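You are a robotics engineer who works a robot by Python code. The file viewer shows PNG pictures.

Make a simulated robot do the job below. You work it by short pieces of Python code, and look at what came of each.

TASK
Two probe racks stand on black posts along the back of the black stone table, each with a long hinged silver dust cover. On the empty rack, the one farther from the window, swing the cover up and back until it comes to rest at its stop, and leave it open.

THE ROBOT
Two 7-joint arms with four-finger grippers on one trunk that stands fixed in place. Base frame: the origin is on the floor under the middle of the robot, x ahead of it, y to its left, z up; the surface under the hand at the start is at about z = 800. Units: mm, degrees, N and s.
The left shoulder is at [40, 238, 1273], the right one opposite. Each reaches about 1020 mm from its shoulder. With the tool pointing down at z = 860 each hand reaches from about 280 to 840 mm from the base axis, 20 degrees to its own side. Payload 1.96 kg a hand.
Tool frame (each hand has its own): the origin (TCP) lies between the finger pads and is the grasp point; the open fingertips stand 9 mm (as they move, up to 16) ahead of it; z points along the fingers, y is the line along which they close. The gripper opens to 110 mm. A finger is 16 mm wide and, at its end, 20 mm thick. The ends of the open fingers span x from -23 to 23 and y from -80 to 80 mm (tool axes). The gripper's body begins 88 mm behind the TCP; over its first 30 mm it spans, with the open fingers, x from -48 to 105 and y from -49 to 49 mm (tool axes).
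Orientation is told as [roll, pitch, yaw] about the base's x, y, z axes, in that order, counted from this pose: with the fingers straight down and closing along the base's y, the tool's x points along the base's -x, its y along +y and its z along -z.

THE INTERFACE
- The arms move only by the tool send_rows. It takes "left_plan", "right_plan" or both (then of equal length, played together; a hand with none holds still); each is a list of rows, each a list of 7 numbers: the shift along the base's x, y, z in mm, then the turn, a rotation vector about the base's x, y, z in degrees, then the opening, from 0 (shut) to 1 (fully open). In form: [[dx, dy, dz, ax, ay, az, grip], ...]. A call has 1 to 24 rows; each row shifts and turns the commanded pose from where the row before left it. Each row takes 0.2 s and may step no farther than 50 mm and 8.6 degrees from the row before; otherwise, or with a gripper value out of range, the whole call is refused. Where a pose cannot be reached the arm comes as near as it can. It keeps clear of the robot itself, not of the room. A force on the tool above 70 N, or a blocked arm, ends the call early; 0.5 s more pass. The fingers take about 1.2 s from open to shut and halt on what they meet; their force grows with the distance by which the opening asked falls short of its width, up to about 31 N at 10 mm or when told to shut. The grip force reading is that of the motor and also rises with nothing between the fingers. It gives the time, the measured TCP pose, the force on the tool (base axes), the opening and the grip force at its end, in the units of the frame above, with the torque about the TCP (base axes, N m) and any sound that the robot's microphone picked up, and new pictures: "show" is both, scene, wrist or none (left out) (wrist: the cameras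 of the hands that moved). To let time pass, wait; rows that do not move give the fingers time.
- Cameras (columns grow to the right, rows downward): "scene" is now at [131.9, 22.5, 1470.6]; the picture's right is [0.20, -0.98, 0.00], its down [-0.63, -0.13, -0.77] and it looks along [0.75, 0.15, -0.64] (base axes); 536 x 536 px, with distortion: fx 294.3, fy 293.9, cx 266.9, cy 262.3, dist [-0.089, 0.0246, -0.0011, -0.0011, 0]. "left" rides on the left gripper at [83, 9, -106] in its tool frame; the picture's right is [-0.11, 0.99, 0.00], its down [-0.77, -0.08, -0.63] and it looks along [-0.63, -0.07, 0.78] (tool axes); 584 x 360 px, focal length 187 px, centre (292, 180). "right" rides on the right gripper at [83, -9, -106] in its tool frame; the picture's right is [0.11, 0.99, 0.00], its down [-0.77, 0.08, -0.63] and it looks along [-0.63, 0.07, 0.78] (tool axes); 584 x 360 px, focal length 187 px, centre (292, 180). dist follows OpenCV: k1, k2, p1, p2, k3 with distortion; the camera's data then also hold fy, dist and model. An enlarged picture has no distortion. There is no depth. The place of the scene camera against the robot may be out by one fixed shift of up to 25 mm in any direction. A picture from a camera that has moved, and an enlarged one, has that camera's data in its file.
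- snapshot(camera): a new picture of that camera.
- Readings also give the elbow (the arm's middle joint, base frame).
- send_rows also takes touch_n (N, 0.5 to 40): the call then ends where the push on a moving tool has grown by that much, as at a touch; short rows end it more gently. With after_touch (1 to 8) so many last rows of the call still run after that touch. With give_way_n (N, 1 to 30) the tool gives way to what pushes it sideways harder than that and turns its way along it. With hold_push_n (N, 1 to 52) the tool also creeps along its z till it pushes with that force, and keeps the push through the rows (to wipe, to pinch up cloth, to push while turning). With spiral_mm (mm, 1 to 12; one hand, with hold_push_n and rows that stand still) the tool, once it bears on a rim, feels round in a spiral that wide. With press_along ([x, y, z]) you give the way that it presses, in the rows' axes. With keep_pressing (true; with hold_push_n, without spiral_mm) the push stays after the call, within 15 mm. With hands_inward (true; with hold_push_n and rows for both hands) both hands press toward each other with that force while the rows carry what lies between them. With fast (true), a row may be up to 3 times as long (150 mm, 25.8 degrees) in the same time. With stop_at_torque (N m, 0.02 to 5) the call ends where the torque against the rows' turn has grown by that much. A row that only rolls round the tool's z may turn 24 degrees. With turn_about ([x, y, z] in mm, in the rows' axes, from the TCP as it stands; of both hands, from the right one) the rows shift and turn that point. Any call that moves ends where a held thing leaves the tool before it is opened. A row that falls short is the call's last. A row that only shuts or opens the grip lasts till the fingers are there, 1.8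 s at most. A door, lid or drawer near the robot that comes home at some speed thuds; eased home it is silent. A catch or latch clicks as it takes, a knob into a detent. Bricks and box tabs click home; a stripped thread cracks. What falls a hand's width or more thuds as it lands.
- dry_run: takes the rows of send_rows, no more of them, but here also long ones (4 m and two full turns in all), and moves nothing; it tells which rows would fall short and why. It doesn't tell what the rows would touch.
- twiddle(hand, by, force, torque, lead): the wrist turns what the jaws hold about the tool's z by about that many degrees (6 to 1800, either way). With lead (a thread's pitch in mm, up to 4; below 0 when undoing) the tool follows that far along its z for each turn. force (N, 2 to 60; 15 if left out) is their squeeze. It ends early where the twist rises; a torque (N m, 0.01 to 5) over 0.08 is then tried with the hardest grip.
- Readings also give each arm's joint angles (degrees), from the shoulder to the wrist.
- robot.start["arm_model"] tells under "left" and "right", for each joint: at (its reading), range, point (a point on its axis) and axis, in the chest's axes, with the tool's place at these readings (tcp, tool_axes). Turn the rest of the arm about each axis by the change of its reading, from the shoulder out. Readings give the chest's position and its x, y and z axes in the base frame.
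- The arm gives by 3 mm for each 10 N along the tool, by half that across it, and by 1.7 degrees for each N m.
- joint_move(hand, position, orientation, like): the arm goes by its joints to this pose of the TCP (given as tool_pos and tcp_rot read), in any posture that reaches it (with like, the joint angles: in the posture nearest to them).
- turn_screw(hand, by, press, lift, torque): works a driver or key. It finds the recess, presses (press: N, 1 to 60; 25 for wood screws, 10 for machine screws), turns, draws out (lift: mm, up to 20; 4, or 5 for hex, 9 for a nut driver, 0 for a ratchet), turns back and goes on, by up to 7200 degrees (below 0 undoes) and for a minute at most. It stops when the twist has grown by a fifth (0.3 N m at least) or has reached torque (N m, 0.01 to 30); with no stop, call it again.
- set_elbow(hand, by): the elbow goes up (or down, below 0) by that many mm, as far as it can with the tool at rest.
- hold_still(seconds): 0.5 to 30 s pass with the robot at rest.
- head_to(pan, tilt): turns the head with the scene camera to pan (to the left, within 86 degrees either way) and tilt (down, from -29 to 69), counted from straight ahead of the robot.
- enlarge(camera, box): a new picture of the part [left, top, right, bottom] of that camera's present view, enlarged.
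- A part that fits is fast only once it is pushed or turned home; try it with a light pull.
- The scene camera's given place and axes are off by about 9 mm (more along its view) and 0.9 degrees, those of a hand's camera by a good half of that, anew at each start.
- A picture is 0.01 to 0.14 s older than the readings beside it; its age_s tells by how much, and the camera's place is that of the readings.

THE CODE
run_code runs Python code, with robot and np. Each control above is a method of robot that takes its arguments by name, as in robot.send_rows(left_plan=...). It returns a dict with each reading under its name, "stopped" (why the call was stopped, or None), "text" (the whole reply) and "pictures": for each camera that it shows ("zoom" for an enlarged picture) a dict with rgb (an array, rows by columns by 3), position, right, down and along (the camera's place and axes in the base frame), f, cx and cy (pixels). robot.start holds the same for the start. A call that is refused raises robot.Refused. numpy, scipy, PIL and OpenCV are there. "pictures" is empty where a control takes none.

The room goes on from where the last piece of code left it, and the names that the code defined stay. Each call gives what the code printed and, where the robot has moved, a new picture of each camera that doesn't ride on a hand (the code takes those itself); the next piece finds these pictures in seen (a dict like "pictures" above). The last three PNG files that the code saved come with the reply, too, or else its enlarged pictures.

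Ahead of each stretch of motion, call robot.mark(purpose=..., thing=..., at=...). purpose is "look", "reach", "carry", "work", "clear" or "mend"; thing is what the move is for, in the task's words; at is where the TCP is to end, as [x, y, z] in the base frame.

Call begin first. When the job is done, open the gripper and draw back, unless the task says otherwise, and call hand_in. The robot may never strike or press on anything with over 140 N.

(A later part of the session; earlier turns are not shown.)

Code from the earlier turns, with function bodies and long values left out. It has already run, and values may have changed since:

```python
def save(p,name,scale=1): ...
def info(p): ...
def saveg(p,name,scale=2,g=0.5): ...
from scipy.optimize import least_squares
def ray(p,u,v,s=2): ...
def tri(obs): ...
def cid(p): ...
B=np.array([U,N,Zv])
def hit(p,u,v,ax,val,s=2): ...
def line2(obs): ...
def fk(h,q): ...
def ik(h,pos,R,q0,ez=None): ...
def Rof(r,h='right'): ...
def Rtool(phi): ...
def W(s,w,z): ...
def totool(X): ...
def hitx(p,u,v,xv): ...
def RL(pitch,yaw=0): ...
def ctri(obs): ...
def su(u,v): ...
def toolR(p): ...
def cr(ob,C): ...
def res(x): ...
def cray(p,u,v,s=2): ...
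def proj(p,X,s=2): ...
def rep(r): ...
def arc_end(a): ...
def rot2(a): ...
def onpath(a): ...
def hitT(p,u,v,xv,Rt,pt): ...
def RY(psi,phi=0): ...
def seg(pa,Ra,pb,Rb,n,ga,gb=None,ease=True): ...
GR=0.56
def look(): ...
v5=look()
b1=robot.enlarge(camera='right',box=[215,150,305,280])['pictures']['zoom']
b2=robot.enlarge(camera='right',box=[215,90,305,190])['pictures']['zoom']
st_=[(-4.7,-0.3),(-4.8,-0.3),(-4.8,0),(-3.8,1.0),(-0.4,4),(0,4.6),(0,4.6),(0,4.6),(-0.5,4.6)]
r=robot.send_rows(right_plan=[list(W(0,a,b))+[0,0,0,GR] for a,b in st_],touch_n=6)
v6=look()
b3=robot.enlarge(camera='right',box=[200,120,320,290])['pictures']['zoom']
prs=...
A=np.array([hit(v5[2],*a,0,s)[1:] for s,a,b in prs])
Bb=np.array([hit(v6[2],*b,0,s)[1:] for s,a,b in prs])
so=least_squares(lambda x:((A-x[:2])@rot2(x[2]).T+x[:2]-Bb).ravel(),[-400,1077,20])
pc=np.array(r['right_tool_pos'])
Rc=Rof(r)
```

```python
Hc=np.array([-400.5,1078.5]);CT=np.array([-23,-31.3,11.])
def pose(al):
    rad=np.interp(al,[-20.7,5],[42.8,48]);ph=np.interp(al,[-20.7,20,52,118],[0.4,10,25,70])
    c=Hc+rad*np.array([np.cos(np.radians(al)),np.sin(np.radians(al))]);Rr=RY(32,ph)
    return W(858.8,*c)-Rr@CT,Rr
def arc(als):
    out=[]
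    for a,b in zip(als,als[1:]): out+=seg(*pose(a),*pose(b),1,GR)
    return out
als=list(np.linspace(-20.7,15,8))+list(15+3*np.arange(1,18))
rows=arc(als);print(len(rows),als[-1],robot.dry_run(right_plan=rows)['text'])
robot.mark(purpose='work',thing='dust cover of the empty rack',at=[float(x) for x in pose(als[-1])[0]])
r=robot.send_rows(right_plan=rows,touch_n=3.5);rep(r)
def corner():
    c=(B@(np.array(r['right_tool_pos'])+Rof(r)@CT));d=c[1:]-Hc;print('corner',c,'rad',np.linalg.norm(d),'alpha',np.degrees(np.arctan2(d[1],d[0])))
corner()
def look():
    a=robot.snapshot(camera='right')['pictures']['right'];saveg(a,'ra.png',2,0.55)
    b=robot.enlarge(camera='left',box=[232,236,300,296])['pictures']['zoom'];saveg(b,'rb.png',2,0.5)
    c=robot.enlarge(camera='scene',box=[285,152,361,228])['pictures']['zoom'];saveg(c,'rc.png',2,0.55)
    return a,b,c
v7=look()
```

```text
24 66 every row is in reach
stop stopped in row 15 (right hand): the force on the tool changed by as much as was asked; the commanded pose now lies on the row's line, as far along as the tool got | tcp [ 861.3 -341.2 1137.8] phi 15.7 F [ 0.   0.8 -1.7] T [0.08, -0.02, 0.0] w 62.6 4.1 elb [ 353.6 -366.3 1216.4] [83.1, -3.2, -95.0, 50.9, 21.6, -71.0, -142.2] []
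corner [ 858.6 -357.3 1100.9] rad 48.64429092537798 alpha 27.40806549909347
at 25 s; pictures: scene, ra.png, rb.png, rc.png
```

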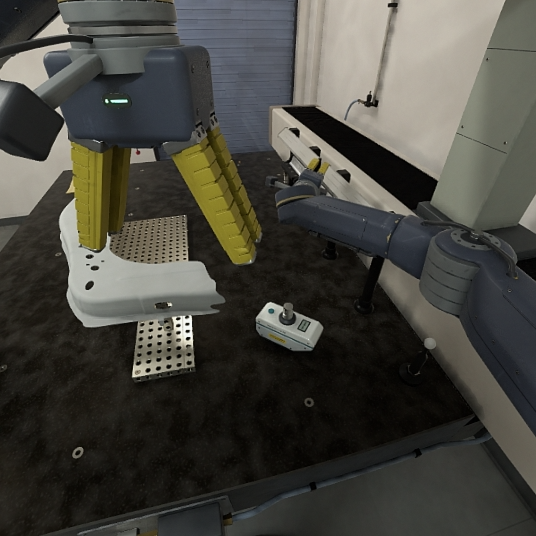

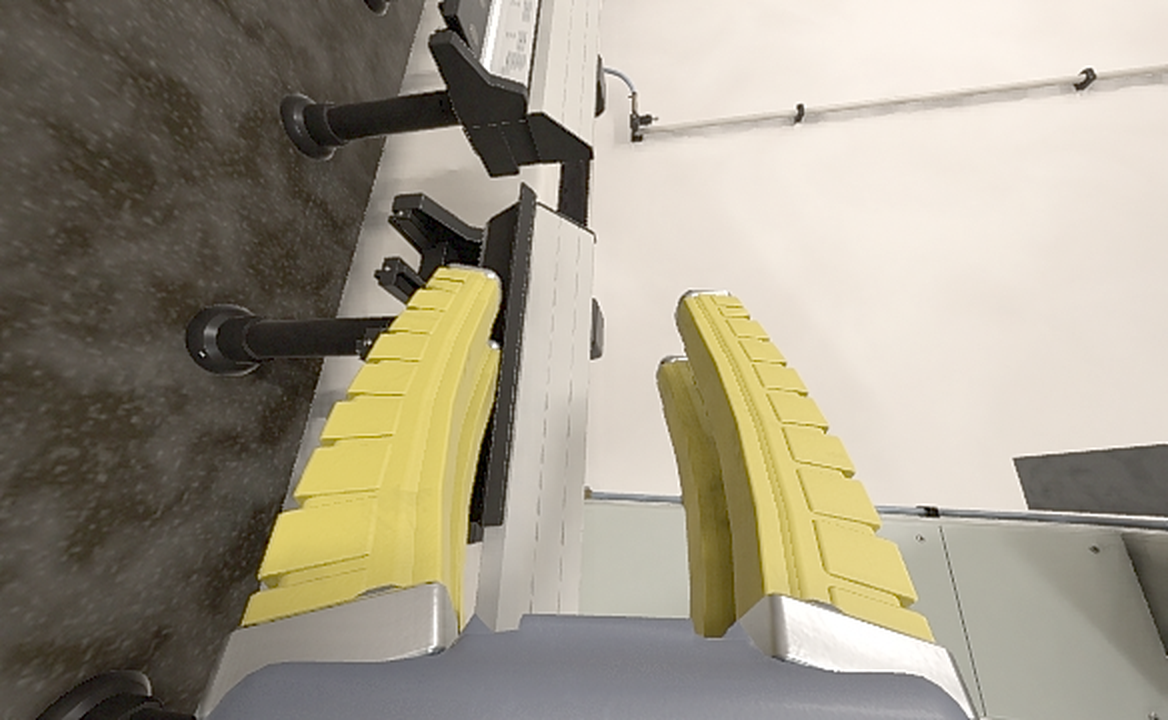

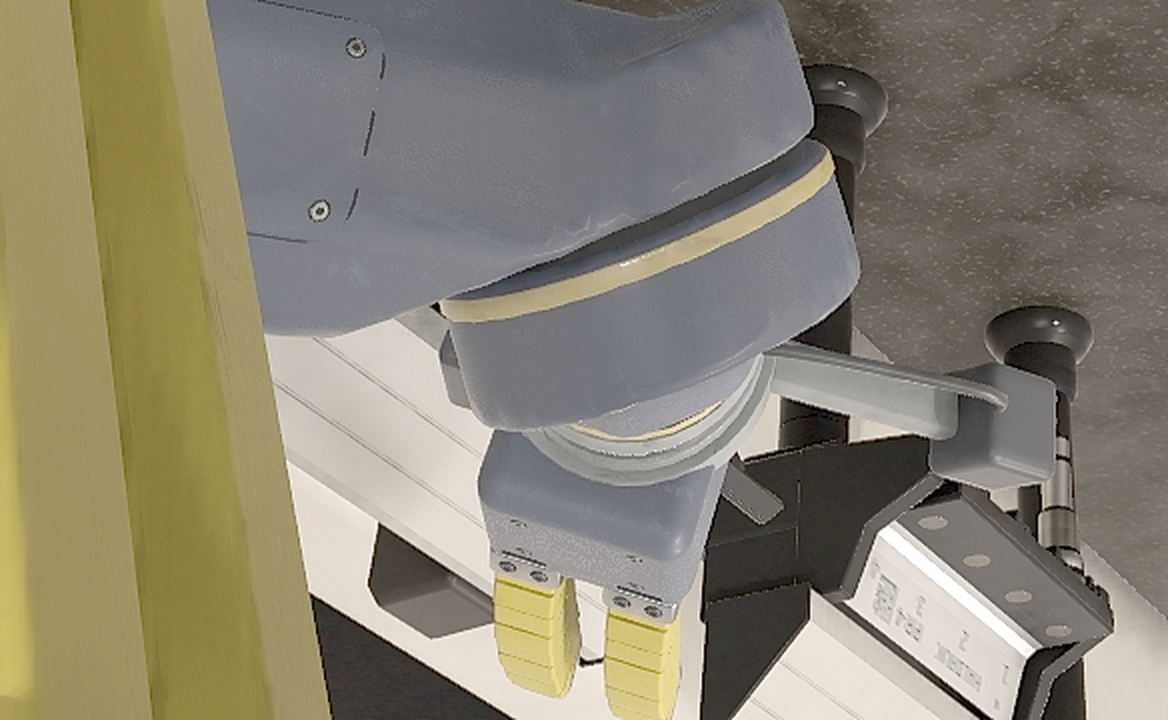

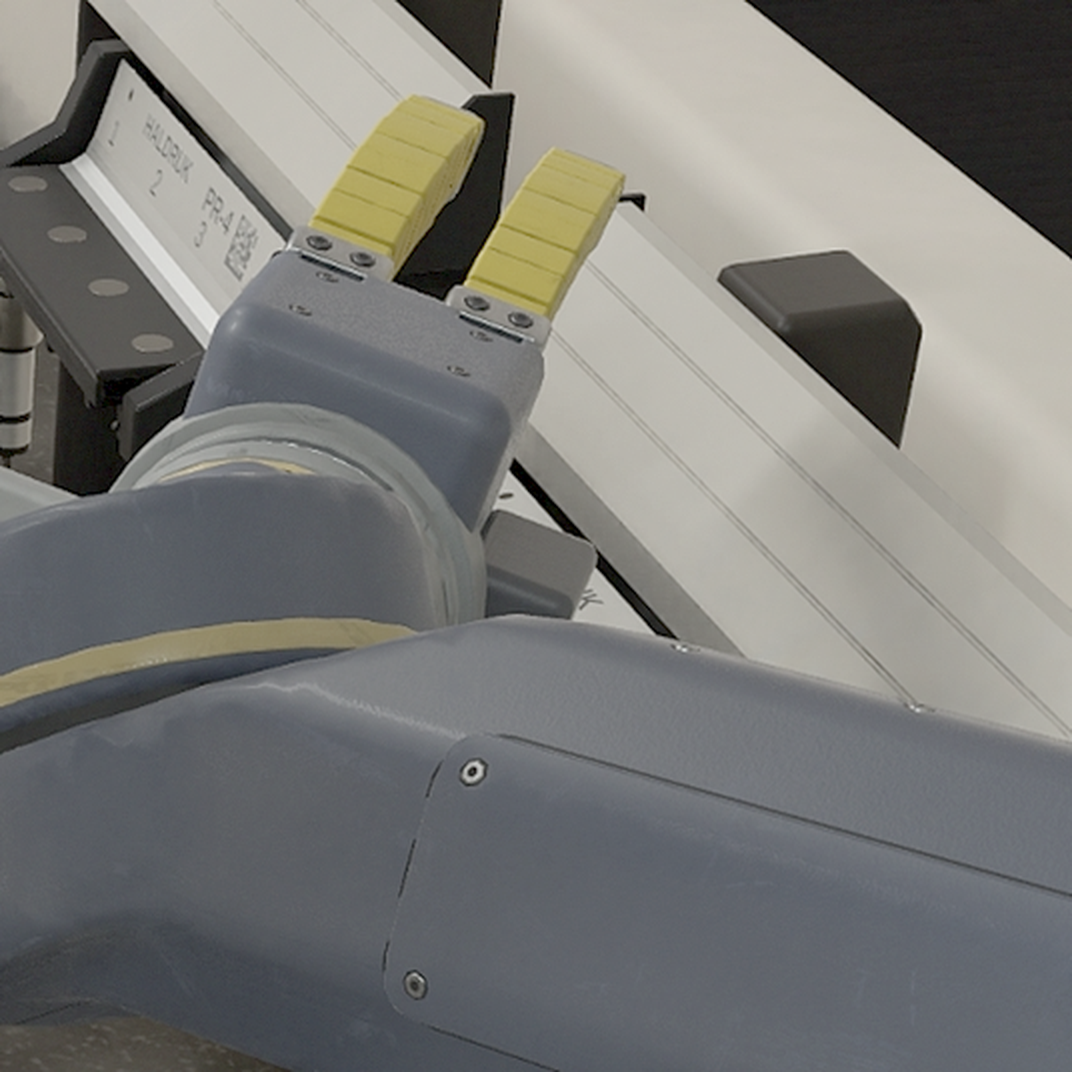

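```python
print(r['text'][-700:])
c1=robot.enlarge(camera='right',box=[185,85,305,165])['pictures']['zoom'];saveg(c1,'c1.png',2,0.45)
c2=robot.enlarge(camera='right',box=[205,160,305,280])['pictures']['zoom'];saveg(c2,'c2.png',2,0.45)
for th in (60,65,70,75):
    print(th,[ (proj(c1,W(943.8,*(Hc+rot2(th)@np.array(v)))),proj(c2,W(801.3,*(Hc+rot2(th)@np.array(v))))) for v in [(50.2,-36.7),(50.2,-27.4)]])
print('refs',proj(c1,W(987,-402.5,1092)),proj(c1,W(987,-436,1122.6)),proj(c1,W(944,-355.5,1035.3)))
```

```text
7.6, -125.0]
left_elbow: [383.1, 474.5, 1425.1]
right_tool_pos: [924.9, 52.2, 1137.8]
right_tcp_rot: [82.1, 13.2, -98.4]
right_force: [-0.3, 0.7, -1.7]
right_ft_torque: [0.08, 0.01, 0.0]
right_grip_width: 62.6
right_finger_force: 4.1
right_joint angles: [83.1, -3.2, -95.0, 50.9, 21.6, -71.0, -142.2]
right_elbow: [474.8, -183.9, 1216.4]
right joints allow a turn about the tool's z of: [260.0, -50.0]
chest position: [-0.4, 0.3, 1272.0]
chest axes: [[1.0, 0.0, 0.0], [0.0, 1.0, -0.0001], [0.0, 0.0001, 1.0]]
head pan, tilt: [11.4, 39.8]
stopped in row 15 (right hand): the force on the tool changed by as much as was asked; the commanded pose now lies on the row's line, as far along as the tool got
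60 [(array([691.2,  69.8]), array([460.4, 635.6])), (array([760.6, 124.1]), array([529.9, 631. ]))]
65 [(array([745.3,  83.2]), array([511.3, 636.2])), (array([806.5, 139.7]), array([572.8, 630.9]))]
70 [(array([797.6,  99.6]), array([560.5, 636.4])), (array([850. , 157.6]), array([613.4, 630.5]))]
75 [(array([847.3, 118.7]), array([607.3, 636. ])), (array([890.6, 177.4]), array([651.2, 629.6]))]
refs [788.7 149.1] [1038.2  283.7] [156.4 205.9]
at 25 s; pictures: c1.png, c2.png
```

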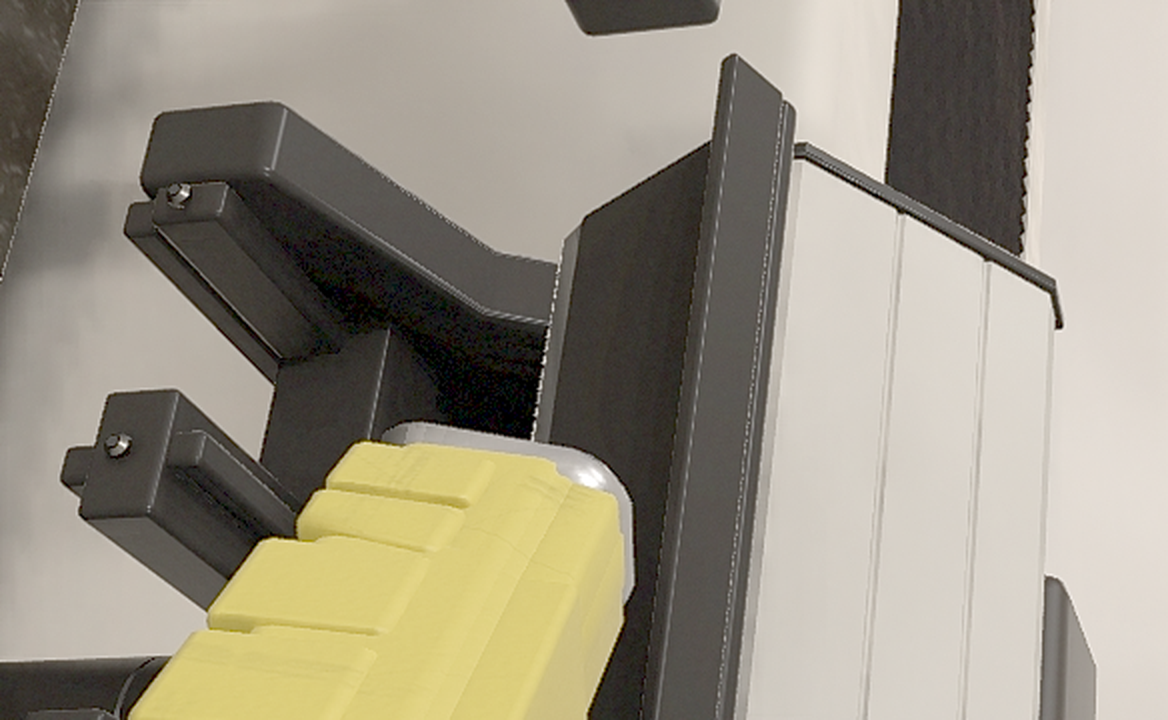

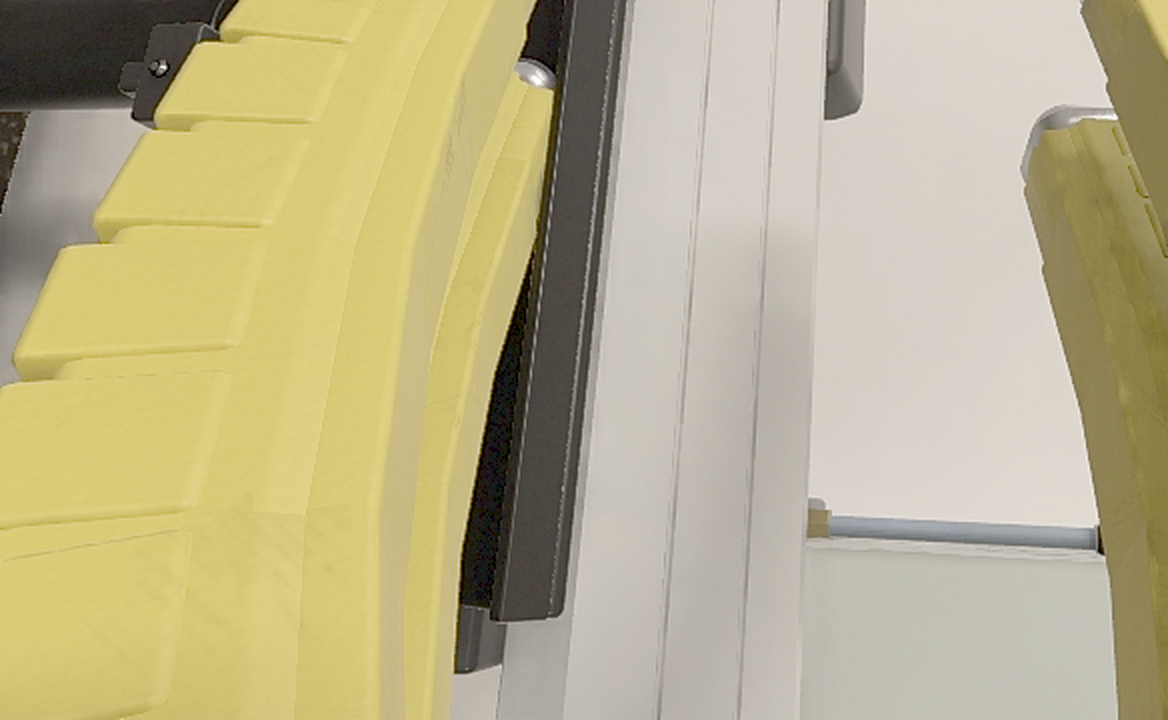

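```python
robot.mark(purpose='clear',thing='dust cover of the empty rack',at=[float(x) for x in W(861,-333,1128)])
r=robot.send_rows(right_plan=[list(W(0,a,b))+[0,0,0,GR] for a,b in [(1.5,-3),(3,-4),(3.5,-3)]]);rep(r);corner()
c3=robot.enlarge(camera='right',box=[195,85,315,165])['pictures']['zoom'];saveg(c3,'c1.png',2,0.45)
for th in (50,55,60,65):
    print(th,[ proj(c3,W(943.8,*(Hc+rot2(th)@np.array(v)))) for v in [(50.2,-36.7),(50.2,-27.4)]])
print('refs',proj(c3,W(987,-402.5,1092)),proj(c3,W(987,-436,1122.6)),proj(c3,W(944,-355.5,1035.3)))
```

```text
stop None | tcp [ 861.8 -334.5 1128.2] phi 15.7 F [0.7 0.  0.3] T [-0.0, 0.01, -0.02] w 62.4 3.0 elb [ 357.4 -355.6 1212.8] [82.3, -4.1, -95.2, 50.1, 20.9, -71.2, -141.6] []
corner [ 859.1 -350.6 1091.3] rad 51.481947243885 alpha 14.387512451606923
50 [array([616.5, 112.5]), array([692.9, 156.6])]
55 [array([669.7, 118.7]), array([739.7, 166.3])]
60 [array([722.4, 128.1]), array([785. , 178.6])]
65 [array([773.8, 140.6]), array([828.3, 193.2])]
refs [781.5 188.7] [1017.4  316.7] [188.1 253.1]
at 26 s; pictures: scene, c1.png
```

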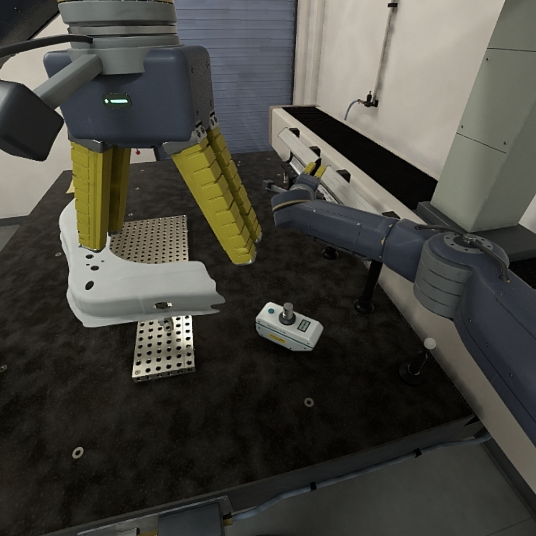

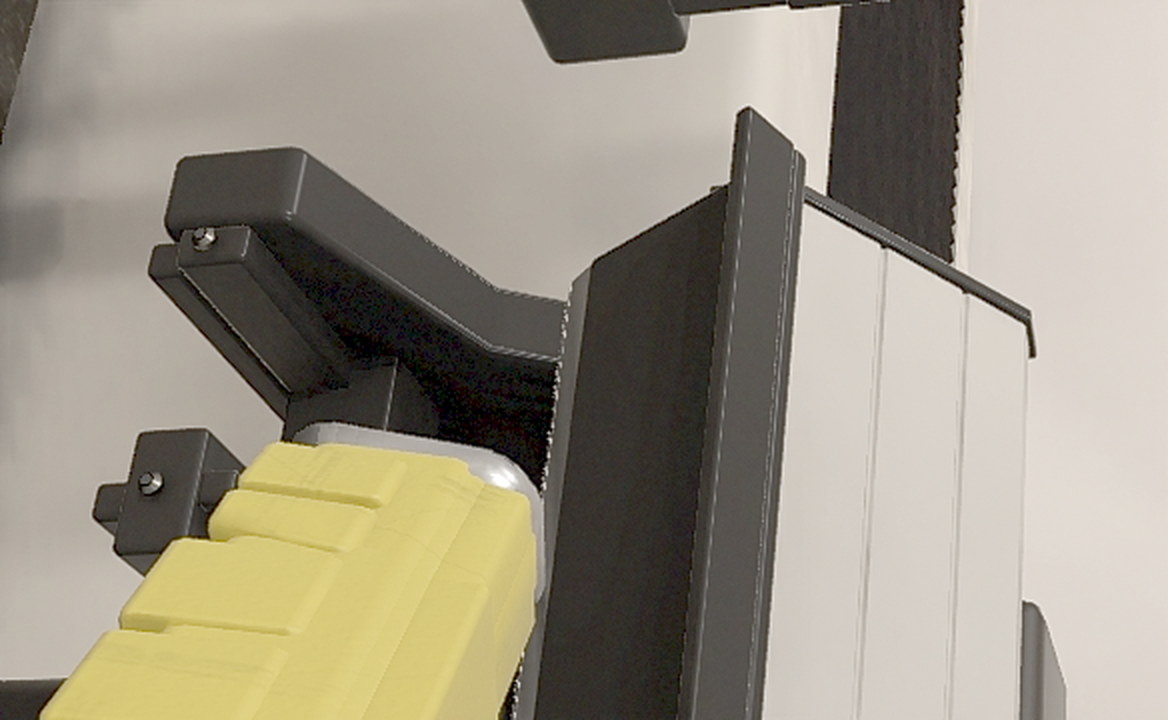

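```python
pc=B@np.array(r['right_tool_pos'])
P0,P1,P2=pc,np.array([835,-285,1124.]),np.array([745,-262,1135.])
n=7;ts=np.linspace(0,1,n+1);ts=0.4*ts+0.6*(3*ts**2-2*ts**3)
pts=[(1-t)**2*P0+2*t*(1-t)*P1+t*t*P2 for t in ts]
gs=[GR,GR,0.7,0.85,1,1,1]
robot.mark(purpose='clear',thing='dust cover of the empty rack',at=[float(x) for x in W(*P2)])
r=robot.send_rows(right_plan=[list(B.T@(b-a))+[0,0,0,g_] for a,b,g_ in zip(pts,pts[1:],gs)]);rep(r)
e0=robot.snapshot(camera='right')['pictures']['right']
u,v=proj(e0,W(860,-370,1080),1);box=[int(u-55),max(0,int(v-55)),int(u+55),int(v+55)]
e1=robot.enlarge(camera='right',box=box)['pictures']['zoom']
r=robot.hold_still(seconds=3);rep(r)
e2=robot.enlarge(camera='right',box=box)['pictures']['zoom'];saveg(e2,'e2.png',2,0.5)
a=np.array(e1['rgb']).astype(float).mean(2);b=np.array(e2['rgb']).astype(float).mean(2)
saveg({'rgb':np.dstack([a,b,b])},'d.png',2,0.5)
for th in (50,55,60,65):
    print(th,[ proj(e2,W(s_,*(Hc+rot2(th)@np.array((50.2,-36.7))))) for s_ in (801.3,943.8)])
print('refs',proj(e2,W(944,-355.5,1035.3)),proj(e2,W(801.4,-355.5,1035.3)))
e3=robot.enlarge(camera='scene',box=[240,110,440,370])['pictures']['zoom'];saveg(e3,'e3.png',2,0.7)
```

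```text
stop None | tcp [ 742.8 -261.8 1134.9] phi 15.7 F [ 0.5 -0.3  0.3] T [0.01, -0.02, 0.01] w 110.2 0.0 elb [ 330.8 -411.3 1168.8] [76.1, 3.7, -86.6, 84.6, 27.1, -105.5, -134.8] []
stop None | tcp [ 743.  -261.4 1134.6] phi 15.7 F [ 0.7 -0.2 -0.1] T [0.01, -0.0, 0.0] w 110.2 0.0 elb [ 330.4 -408.9 1168.6] [76.0, 3.6, -86.6, 84.5, 27.1, -105.5, -134.8] []
50 [array([586.1, 535.7]), array([635.1, -34.1])]
55 [array([614.8, 538.2]), array([659.1, -30.9])]
60 [array([643.1, 541.8]), array([682.7, -26. ])]
65 [array([670.8, 546.4]), array([705.6, -19.3])]
refs [420.9  49.4] [338.8 579.4]
at 31 s; pictures: scene, e2.png, d.png, e3.png
```

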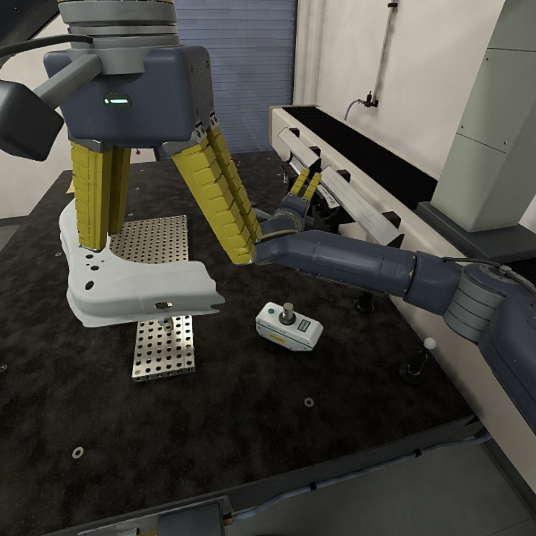

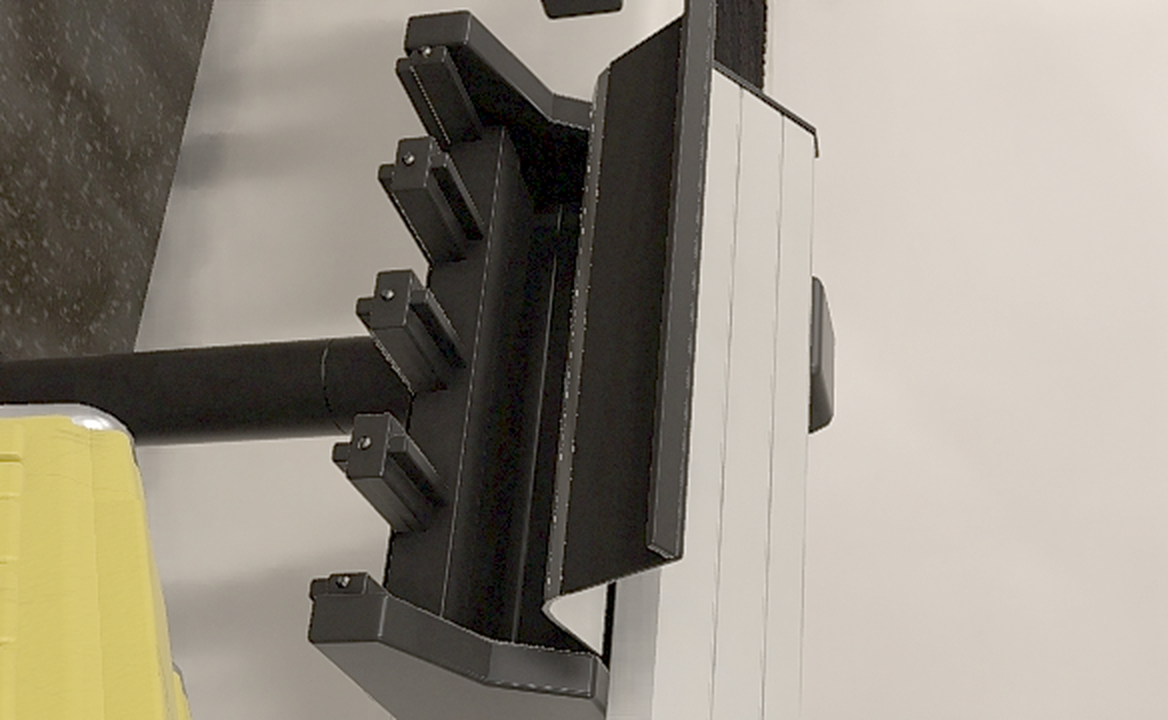

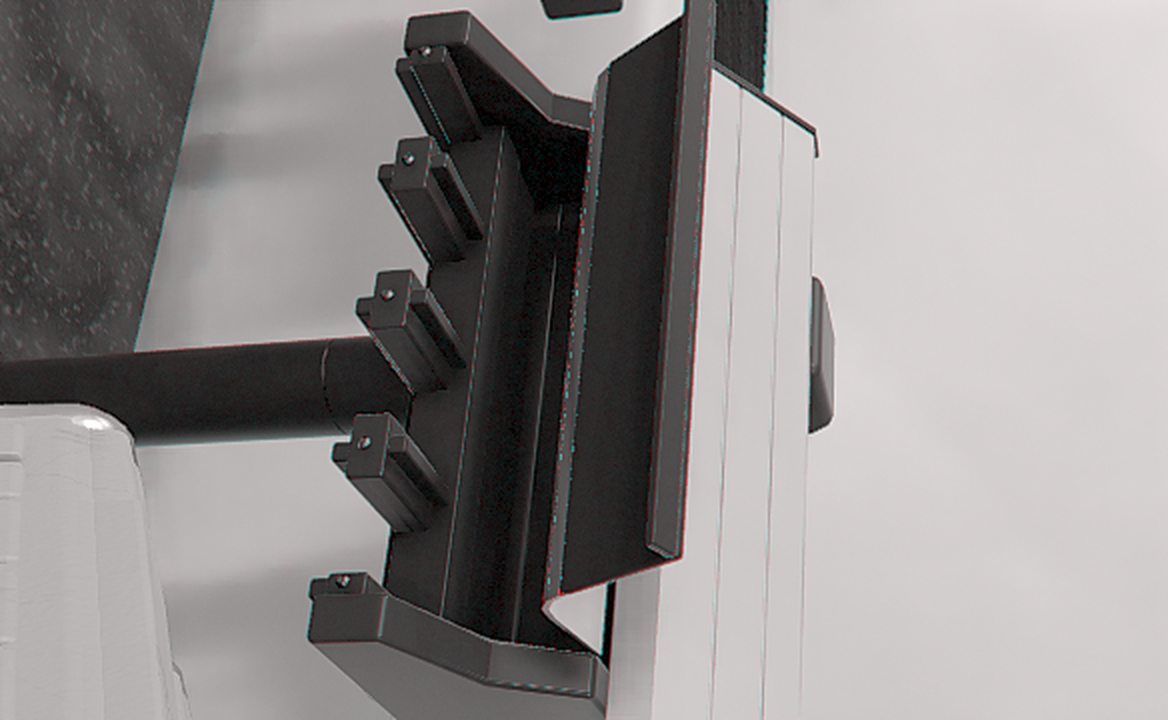

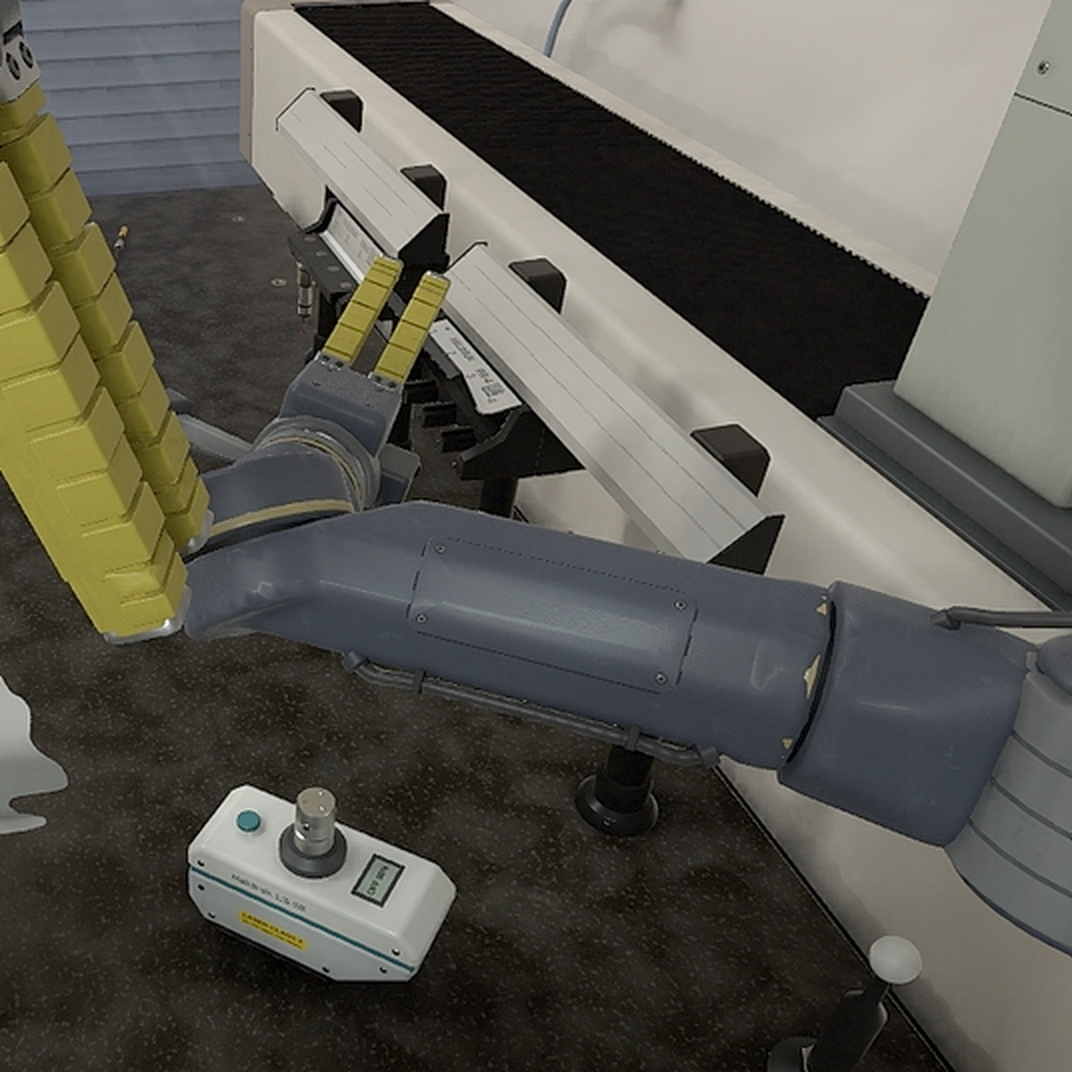

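Request:
hand_in()

```text
Handed in.
```

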